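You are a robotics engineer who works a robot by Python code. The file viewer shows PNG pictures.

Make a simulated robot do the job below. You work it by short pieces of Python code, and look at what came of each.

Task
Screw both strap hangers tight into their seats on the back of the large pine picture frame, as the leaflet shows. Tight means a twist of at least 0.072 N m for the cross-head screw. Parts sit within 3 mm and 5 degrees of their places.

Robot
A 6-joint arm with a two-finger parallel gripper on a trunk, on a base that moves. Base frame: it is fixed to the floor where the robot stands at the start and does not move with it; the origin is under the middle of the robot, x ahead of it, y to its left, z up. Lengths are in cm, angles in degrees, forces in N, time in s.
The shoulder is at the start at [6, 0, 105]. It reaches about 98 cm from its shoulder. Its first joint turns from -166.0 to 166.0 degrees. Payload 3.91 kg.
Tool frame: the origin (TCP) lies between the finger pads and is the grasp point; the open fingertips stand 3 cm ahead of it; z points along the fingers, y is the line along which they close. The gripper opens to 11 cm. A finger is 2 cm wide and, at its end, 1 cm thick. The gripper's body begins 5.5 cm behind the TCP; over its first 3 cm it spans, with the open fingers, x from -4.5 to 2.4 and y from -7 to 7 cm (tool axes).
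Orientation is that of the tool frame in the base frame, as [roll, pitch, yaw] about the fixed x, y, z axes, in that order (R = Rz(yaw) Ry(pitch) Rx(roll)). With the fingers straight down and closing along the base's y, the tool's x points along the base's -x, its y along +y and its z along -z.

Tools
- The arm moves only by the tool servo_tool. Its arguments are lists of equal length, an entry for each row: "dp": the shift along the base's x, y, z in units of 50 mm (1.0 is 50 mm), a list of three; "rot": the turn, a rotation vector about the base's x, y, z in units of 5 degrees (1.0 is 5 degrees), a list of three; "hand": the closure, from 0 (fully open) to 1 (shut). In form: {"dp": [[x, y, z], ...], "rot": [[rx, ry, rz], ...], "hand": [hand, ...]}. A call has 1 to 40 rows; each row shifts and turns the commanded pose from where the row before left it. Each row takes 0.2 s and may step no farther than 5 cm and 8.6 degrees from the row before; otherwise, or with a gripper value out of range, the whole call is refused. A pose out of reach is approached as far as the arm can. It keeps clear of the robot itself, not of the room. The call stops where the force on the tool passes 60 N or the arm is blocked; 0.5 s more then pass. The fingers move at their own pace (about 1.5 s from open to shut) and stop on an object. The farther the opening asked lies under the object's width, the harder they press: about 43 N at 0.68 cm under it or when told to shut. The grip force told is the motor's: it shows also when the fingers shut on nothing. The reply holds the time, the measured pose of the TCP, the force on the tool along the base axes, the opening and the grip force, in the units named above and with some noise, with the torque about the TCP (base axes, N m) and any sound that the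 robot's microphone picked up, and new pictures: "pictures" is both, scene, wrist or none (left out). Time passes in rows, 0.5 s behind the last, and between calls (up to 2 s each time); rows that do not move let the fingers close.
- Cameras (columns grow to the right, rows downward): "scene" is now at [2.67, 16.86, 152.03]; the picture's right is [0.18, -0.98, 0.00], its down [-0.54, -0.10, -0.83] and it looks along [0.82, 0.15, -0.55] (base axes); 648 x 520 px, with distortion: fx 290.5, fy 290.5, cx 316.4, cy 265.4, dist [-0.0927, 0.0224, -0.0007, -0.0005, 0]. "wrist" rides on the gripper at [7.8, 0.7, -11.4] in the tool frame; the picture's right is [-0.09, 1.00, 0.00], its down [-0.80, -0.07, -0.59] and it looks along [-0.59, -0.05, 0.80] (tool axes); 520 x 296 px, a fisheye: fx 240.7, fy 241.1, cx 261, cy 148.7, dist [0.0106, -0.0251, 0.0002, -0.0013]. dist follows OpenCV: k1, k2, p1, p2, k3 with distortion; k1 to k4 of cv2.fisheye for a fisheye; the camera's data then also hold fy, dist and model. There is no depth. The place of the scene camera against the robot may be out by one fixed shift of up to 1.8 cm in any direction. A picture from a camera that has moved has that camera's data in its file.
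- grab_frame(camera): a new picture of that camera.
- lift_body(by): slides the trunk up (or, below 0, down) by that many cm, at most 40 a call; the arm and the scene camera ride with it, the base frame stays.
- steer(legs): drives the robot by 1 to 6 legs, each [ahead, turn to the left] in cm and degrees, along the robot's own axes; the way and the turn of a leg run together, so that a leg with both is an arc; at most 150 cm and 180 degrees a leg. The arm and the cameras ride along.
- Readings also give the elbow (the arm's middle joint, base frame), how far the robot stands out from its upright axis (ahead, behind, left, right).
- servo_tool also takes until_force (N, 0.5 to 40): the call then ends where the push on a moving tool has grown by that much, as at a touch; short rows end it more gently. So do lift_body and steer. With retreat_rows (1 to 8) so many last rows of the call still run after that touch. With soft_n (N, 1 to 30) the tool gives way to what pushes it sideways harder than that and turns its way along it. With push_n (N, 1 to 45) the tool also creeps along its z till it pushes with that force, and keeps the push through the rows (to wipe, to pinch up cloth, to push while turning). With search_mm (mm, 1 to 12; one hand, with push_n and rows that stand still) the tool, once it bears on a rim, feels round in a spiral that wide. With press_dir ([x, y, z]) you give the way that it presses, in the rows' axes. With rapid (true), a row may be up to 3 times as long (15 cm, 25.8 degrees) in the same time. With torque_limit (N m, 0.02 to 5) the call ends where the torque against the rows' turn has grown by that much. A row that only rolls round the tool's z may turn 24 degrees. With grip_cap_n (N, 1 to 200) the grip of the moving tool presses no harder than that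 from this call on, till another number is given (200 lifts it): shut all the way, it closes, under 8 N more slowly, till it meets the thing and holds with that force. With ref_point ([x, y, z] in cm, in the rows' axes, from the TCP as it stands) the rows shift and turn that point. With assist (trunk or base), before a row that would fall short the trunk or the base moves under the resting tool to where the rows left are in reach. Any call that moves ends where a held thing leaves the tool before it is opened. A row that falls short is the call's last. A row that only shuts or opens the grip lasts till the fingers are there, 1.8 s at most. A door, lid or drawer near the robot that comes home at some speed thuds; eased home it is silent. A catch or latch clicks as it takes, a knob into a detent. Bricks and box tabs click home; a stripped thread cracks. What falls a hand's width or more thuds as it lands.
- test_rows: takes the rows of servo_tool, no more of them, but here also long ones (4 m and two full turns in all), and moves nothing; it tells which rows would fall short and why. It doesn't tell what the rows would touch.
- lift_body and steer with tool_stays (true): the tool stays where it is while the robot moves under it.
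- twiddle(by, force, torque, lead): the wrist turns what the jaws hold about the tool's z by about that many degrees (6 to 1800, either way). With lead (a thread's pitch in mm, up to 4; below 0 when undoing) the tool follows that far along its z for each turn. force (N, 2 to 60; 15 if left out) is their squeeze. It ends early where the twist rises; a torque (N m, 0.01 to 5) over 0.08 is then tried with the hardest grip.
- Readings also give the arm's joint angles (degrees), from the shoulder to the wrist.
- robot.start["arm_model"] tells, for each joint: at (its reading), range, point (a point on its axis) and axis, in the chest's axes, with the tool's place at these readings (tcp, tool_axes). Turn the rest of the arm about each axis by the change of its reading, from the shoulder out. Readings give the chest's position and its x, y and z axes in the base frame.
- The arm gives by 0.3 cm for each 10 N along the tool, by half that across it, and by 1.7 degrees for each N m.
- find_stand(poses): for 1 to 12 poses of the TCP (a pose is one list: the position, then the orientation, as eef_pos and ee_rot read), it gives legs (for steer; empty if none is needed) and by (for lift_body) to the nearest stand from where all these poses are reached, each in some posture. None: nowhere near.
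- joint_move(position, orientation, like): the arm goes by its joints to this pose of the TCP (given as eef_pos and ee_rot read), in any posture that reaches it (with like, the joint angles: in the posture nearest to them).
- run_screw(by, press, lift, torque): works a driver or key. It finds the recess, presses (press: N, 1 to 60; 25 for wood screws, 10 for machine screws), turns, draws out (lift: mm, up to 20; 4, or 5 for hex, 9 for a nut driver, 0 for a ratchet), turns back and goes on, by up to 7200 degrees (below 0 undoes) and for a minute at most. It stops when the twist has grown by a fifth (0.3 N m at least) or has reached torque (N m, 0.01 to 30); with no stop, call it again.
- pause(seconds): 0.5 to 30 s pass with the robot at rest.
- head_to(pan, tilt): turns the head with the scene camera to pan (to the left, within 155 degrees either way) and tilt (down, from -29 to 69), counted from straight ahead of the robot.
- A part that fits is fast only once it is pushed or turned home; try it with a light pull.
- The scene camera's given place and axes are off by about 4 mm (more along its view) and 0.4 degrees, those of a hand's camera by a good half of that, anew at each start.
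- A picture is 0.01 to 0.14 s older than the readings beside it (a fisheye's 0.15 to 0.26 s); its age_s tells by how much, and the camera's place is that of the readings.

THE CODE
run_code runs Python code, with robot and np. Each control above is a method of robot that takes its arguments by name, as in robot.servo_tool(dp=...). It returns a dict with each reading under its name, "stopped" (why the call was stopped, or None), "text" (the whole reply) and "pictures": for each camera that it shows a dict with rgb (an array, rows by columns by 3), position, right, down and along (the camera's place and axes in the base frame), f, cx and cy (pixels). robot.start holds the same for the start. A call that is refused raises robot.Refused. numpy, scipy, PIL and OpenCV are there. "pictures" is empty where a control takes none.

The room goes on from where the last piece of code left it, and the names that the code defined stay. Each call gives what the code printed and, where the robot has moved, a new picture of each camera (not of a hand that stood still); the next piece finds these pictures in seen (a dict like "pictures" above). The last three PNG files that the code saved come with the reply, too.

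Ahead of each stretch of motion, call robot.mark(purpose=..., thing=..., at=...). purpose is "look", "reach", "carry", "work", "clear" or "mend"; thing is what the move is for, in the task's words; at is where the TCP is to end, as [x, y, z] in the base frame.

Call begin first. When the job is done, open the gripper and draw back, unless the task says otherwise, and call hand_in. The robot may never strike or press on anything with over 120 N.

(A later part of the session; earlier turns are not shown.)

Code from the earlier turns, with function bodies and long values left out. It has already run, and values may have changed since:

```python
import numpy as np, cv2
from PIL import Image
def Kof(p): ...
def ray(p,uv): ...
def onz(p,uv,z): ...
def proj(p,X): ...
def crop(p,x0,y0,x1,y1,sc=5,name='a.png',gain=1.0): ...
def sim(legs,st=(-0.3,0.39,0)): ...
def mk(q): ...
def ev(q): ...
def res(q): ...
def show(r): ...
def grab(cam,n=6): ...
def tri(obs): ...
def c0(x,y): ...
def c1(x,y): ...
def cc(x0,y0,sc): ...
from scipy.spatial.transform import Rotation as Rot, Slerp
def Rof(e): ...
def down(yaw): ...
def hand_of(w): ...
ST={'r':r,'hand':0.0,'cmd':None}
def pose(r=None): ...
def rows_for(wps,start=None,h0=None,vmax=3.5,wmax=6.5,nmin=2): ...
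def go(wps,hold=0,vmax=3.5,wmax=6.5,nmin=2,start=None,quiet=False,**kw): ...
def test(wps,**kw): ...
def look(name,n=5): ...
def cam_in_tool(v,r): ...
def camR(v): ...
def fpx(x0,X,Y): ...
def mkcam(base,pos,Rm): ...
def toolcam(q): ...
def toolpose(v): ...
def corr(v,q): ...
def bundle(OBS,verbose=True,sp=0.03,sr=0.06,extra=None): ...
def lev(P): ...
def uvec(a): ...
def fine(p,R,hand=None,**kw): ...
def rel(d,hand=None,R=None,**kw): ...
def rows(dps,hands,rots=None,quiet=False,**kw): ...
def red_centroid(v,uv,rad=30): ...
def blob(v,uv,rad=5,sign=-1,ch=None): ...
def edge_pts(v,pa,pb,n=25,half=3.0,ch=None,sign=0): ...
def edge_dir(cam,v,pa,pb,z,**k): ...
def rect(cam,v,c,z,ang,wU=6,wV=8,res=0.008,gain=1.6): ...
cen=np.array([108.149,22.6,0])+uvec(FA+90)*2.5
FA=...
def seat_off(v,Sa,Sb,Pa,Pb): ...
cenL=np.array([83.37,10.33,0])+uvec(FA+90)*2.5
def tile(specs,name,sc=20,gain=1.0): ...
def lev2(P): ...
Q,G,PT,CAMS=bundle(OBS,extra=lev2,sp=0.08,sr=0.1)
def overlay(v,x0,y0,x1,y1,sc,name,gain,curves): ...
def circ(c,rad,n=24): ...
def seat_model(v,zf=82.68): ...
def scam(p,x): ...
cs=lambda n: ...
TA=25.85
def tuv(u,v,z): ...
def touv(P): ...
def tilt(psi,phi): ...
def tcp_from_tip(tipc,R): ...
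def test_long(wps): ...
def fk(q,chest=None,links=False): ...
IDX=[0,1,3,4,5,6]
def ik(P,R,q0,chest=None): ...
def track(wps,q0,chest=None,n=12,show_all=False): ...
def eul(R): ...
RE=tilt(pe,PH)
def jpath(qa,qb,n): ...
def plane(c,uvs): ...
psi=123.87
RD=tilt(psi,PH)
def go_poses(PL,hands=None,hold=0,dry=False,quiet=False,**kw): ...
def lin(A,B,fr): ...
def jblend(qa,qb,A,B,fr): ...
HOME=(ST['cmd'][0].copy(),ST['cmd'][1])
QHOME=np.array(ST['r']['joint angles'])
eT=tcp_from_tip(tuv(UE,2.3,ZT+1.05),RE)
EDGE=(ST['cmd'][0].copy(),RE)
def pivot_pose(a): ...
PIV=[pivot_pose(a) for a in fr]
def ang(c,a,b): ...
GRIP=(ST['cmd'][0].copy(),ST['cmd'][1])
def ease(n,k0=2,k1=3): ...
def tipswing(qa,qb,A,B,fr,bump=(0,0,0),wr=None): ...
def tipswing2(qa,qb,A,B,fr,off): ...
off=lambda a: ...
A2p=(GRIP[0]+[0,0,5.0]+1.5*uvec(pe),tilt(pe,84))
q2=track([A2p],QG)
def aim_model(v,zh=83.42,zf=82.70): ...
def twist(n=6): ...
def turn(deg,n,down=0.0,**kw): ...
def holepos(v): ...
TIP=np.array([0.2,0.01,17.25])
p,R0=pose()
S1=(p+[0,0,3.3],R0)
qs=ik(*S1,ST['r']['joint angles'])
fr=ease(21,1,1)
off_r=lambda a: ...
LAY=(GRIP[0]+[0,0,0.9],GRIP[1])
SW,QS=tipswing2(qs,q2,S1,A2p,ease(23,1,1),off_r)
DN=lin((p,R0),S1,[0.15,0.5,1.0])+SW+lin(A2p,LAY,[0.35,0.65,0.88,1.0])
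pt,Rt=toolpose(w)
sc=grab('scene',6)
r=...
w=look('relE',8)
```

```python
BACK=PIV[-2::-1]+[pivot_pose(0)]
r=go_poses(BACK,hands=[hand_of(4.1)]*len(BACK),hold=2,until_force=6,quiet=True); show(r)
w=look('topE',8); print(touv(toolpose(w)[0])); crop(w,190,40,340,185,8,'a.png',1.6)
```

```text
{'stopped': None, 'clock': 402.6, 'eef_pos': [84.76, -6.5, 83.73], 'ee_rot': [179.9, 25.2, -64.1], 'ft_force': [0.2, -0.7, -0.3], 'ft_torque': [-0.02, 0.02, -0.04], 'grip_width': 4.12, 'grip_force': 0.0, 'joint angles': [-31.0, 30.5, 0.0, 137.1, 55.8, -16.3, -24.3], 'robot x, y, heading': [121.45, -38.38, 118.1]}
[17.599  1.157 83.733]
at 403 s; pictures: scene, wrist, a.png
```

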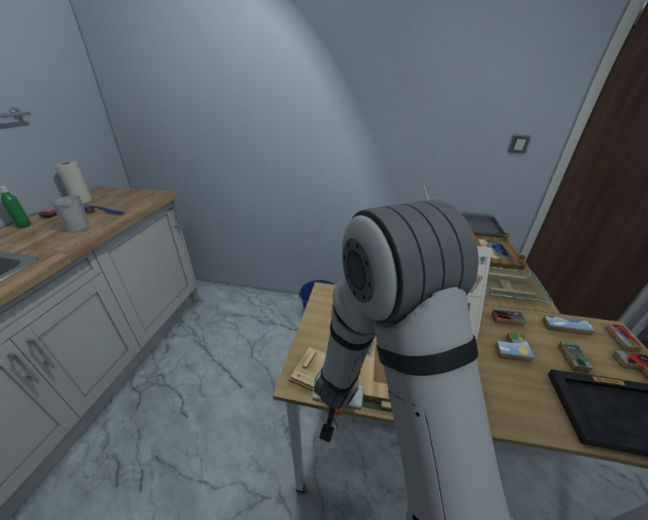

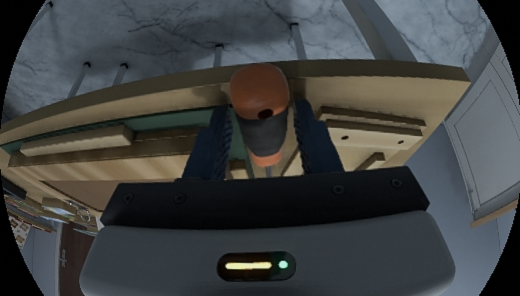

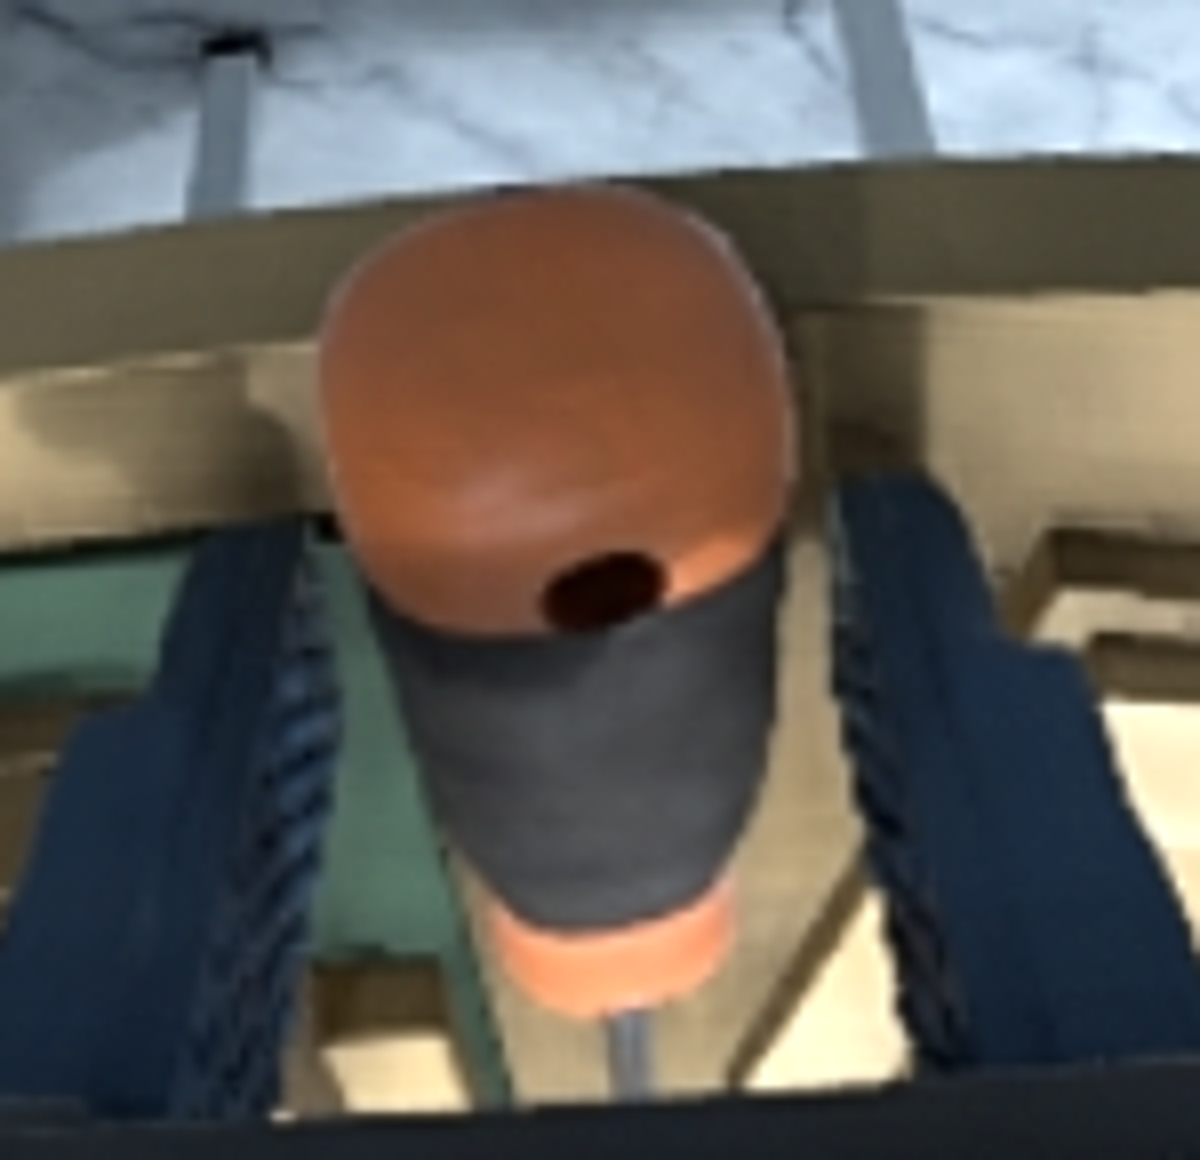

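```python
r=rows([[0,0,-0.1],[0,0,0],[0,0,0]],[hand_of(4.1),1,1],grip_cap_n=35,quiet=True); show(r)
if 3.1<r['grip_width']<3.4:
    c0_=ST['cmd']; A=(HOME[0]+[0,0,4.5],RD); B=(eT+[0,0,3.5],RE)
    qa=ik(*A,QHOME); qb=ik(*B,[-31,25,0,136,75,-14,-45])
    RET=lin(c0_,B,[0.15,0.5,1.0])+jblend(qb,qa,B,A,np.linspace(0,1,14)[1:])+lin(A,(HOME[0]+[0,0,1.0],RD),[0.5,0.85,1.0])
    go_poses(RET,dry=True)
    robot.mark(purpose="carry",thing="screwdriver",at=HOME[0].tolist())
    r=go_poses(RET,hold=1)
    w=look('overHome',6); crop(w,130,20,400,185,5,'a.png',1.4)
```

```text
{'stopped': None, 'clock': 403.7, 'eef_pos': [84.9, -6.5, 83.49], 'ee_rot': [179.9, 25.2, -64.1], 'ft_force': [-0.1, -0.8, 0.8], 'ft_torque': [0.03, -0.01, -0.03], 'grip_width': 3.26, 'grip_force': 30.6, 'joint angles': [-30.9, 30.7, 0.0, 137.3, 54.8, -16.5, -23.3], 'robot x, y, heading': [121.45, -38.38, 118.1]}
19 max step 3.144390641479983 3.6935872563997014 every row is in reach
clock: 407.8
eef_pos: [69.22, 15.09, 84.52]
ee_rot: [179.9, 25.1, -56.2]
ft_force: [-0.4, 0.0, -1.0]
ft_torque: [-0.04, -0.01, -0.01]
grip_width: 3.26
grip_force: 30.4
joint angles: [-20.1, 49.3, 0.0, 88.9, -19.1, 18.3, 31.2]
elbow: [94.35, -10.85, 128.35]
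joints allow a turn about the tool's z of: [140.0, -200.0]
trunk travel left (down, up): [-47.5, 13.5]
robot x, y, heading: [121.45, -38.38, 118.1]
stands out: [73.6, 26.0, 27.2, 26.3]
chest position: [121.61, -37.89, 104.94]
chest axes: [[-0.4689, 0.8833, -0.0003], [-0.8833, -0.4689, -0.0001], [-0.0002, 0.0002, 1.0]]
head pan, tilt: [10.2, 33.5]
at 408 s; pictures: scene, wrist, a.png
```

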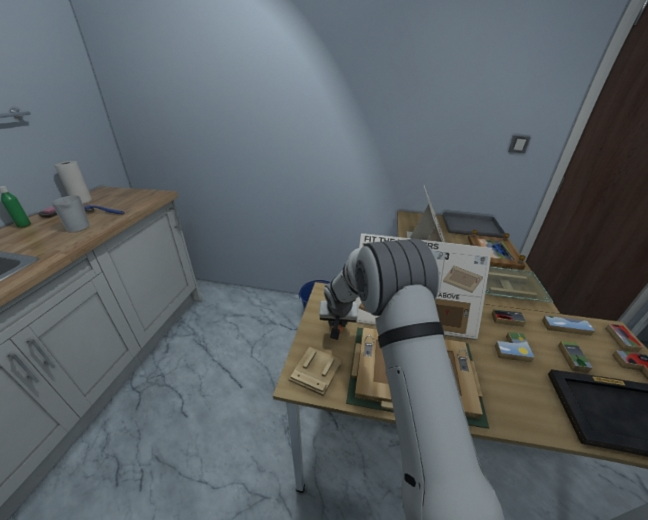

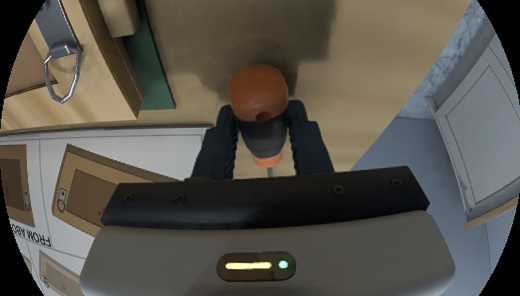

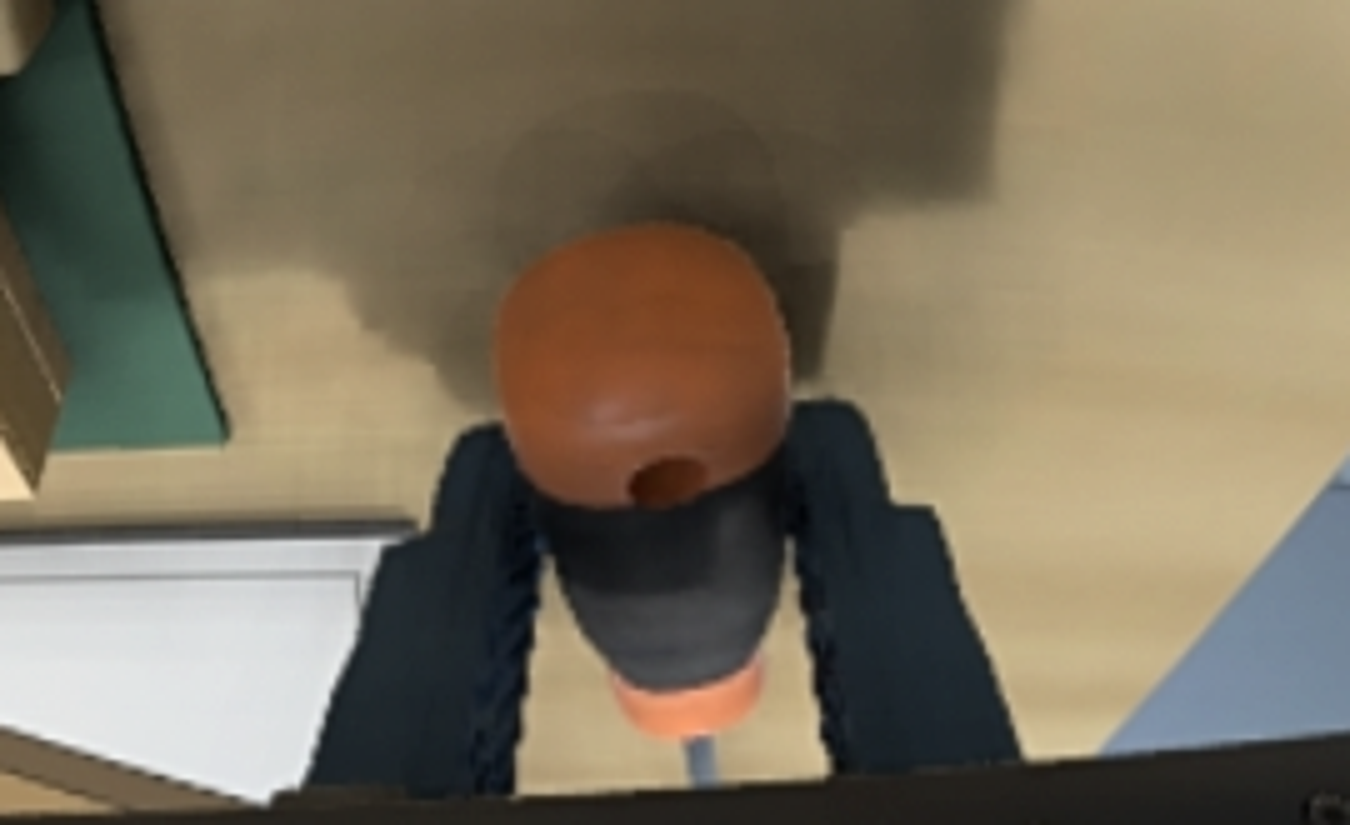

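```python
r=rows([[0,0,-0.35],[0,0,-0.3],[0,0,-0.15]]+[[0,0,-0.08]]*7,[1]*10,until_force=2.5,quiet=True); show(r)
if r['stopped'] and r['eef_pos'][2]<83.9:
    ST['cmd']=(np.r_[HOME[0][:2],r['eef_pos'][2]],RD); END=tuv(33,14,97)
    robot.mark(purpose="clear",thing="screwdriver",at=END.tolist())
    r=rows([[0,0,0]],[hand_of(5.0)],quiet=True,grip_cap_n=200); show(r)
    p=ST['cmd'][0]
    r=go([(p-5.5*RD.as_matrix()[:,2],RD,hand_of(5.6)),(p-9*RD.as_matrix()[:,2]+2*uvec(TA),tilt(psi,18),hand_of(8)),(END,down(FA-90),0.0)],vmax=2.8,hold=2)
    w=look('final',12); cw=corr(w,Q)
    Image.fromarray(np.hstack([rect(cw,w,cenL,82.7,FA,5,8,gain=1.3),rect(cw,w,cen,82.7,FA,5,8,gain=1.3)])).save('a.png')
    crop(w,90,10,450,190,4,'b.png',1.2)
    sc=grab('scene',8); crop(sc,275,285,495,435,6,'c.png',1.3)
```

```text
{'stopped': "stopped in row 8: the force on the tool changed by as much as was asked; the commanded pose now lies on the row's line, as far along as the tool got", 'clock': 410.0, 'eef_pos': [69.28, 14.89, 83.6], 'ee_rot': [179.9, 25.0, -56.2], 'ft_force': [-0.7, 0.6, -0.7], 'ft_torque': [-0.07, -0.04, -0.03], 'grip_width': 3.26, 'grip_force': 30.1, 'joint angles': [-20.1, 50.2, 0.0, 89.0, -20.1, 17.5, 32.2], 'robot x, y, heading': [121.45, -38.38, 118.1]}
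{'stopped': None, 'clock': 410.8, 'eef_pos': [69.26, 14.8, 83.49], 'ee_rot': [179.9, 25.0, -56.2], 'ft_force': [0.5, -0.3, -0.4], 'ft_torque': [-0.02, -0.02, -0.02], 'grip_width': 4.98, 'grip_force': 0.0, 'joint angles': [-20.0, 50.2, 0.0, 89.0, -20.0, 17.4, 32.0], 'robot x, y, heading': [121.45, -38.38, 118.1]}
clock: 414.0
eef_pos: [93.13, 11.92, 96.96]
ee_rot: [180.0, 0.1, -64.0]
ft_force: [0.5, 1.1, 1.2]
mean force: [0.23, -0.28, 0.44]
ft_torque: [0.02, -0.02, 0.02]
grip_width: 10.93
grip_force: 0.1
joint angles: [-2.2, 26.2, 0.0, 105.4, 0.0, 48.3, 4.1]
elbow: [108.45, -14.43, 139.47]
joints allow a turn about the tool's z of: [160.0, -170.0]
trunk travel left (down, up): [-47.5, 13.5]
robot x, y, heading: [121.45, -38.38, 118.1]
stands out: [61.9, 26.0, 26.3, 26.3]
chest position: [121.61, -37.91, 104.94]
chest axes: [[-0.4689, 0.8833, -0.0001], [-0.8833, -0.4689, -0.0001], [-0.0002, 0.0, 1.0]]
head pan, tilt: [10.2, 33.5]
at 414 s; pictures: scene, wrist, a.png, b.png, c.png
```

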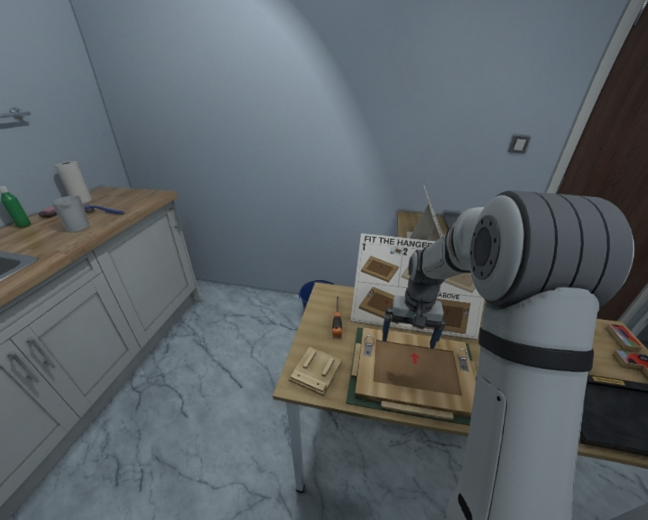

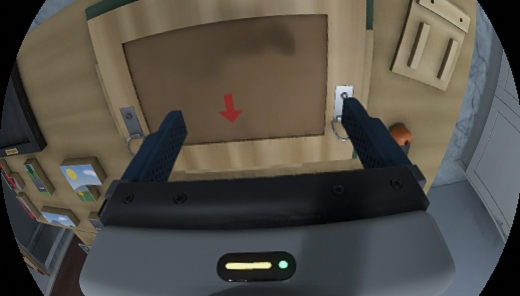

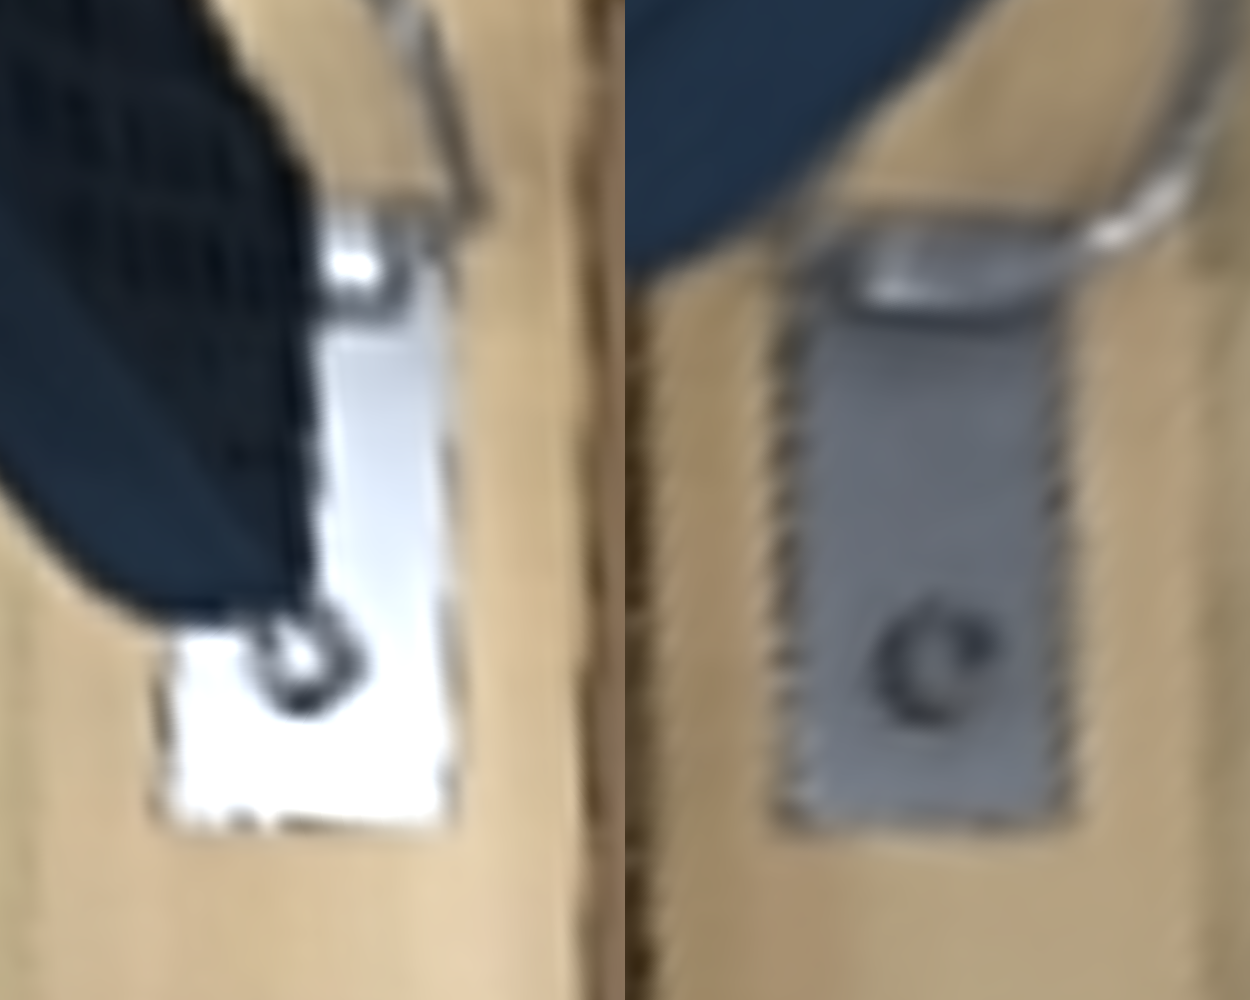

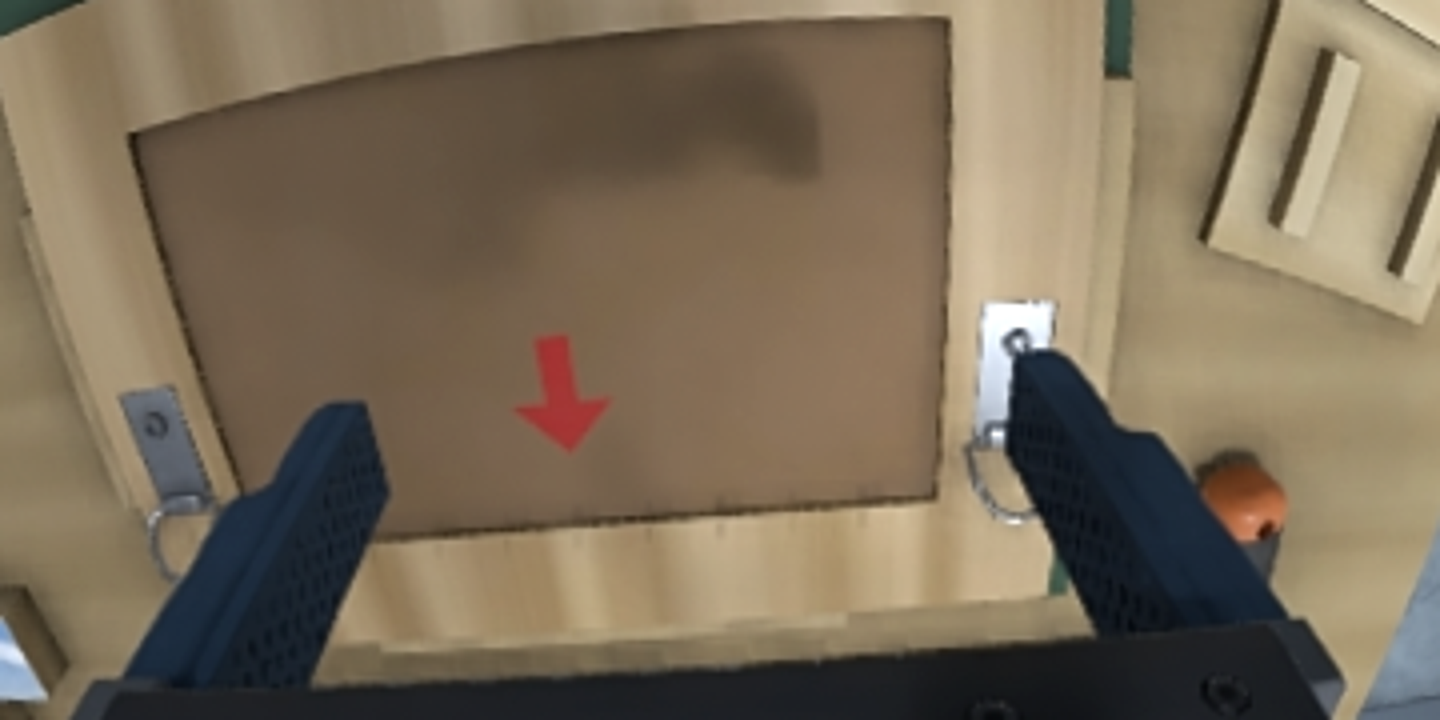

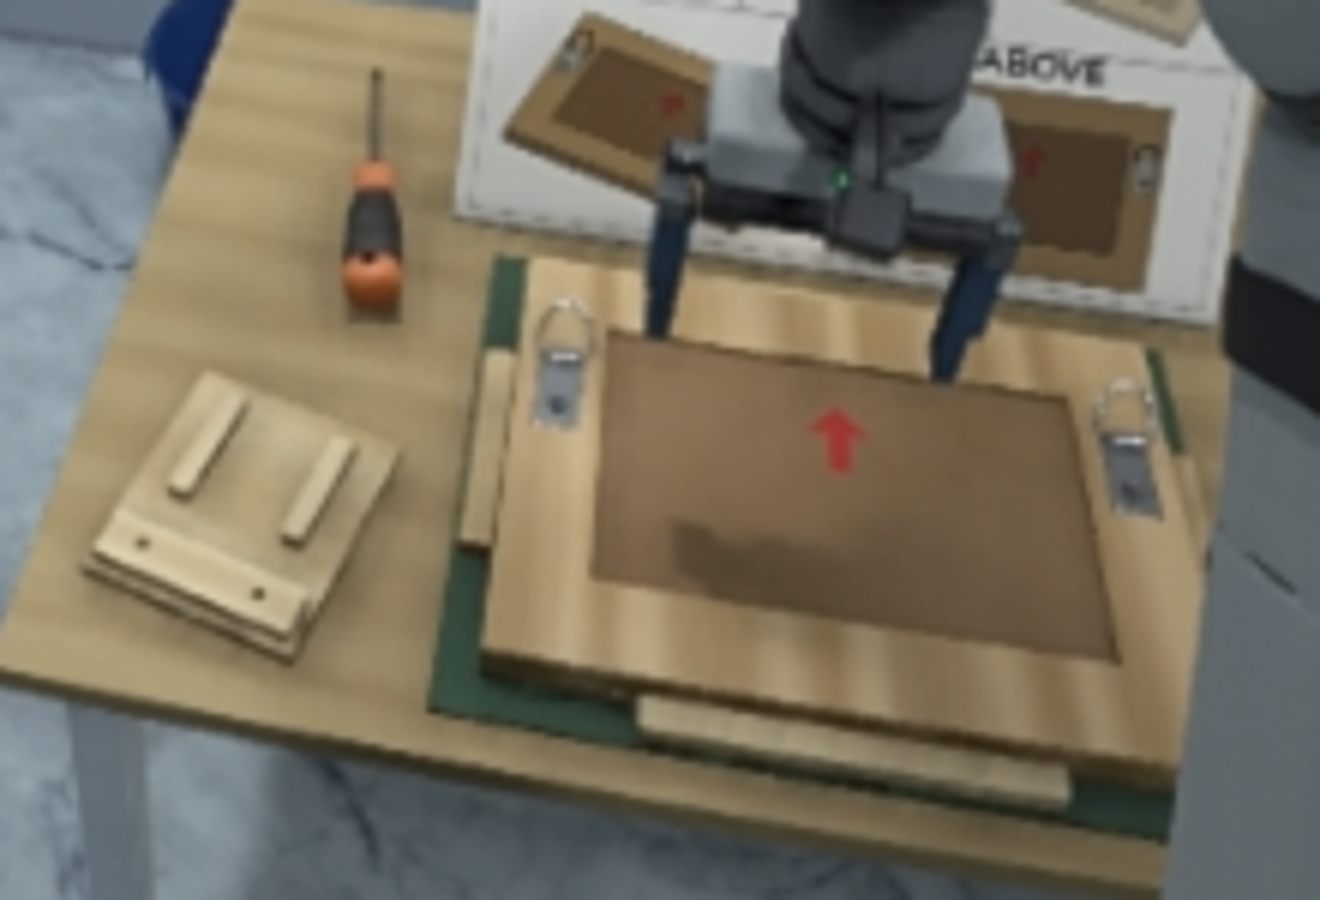

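Request:
hand_in()

```text
Handed in.
```

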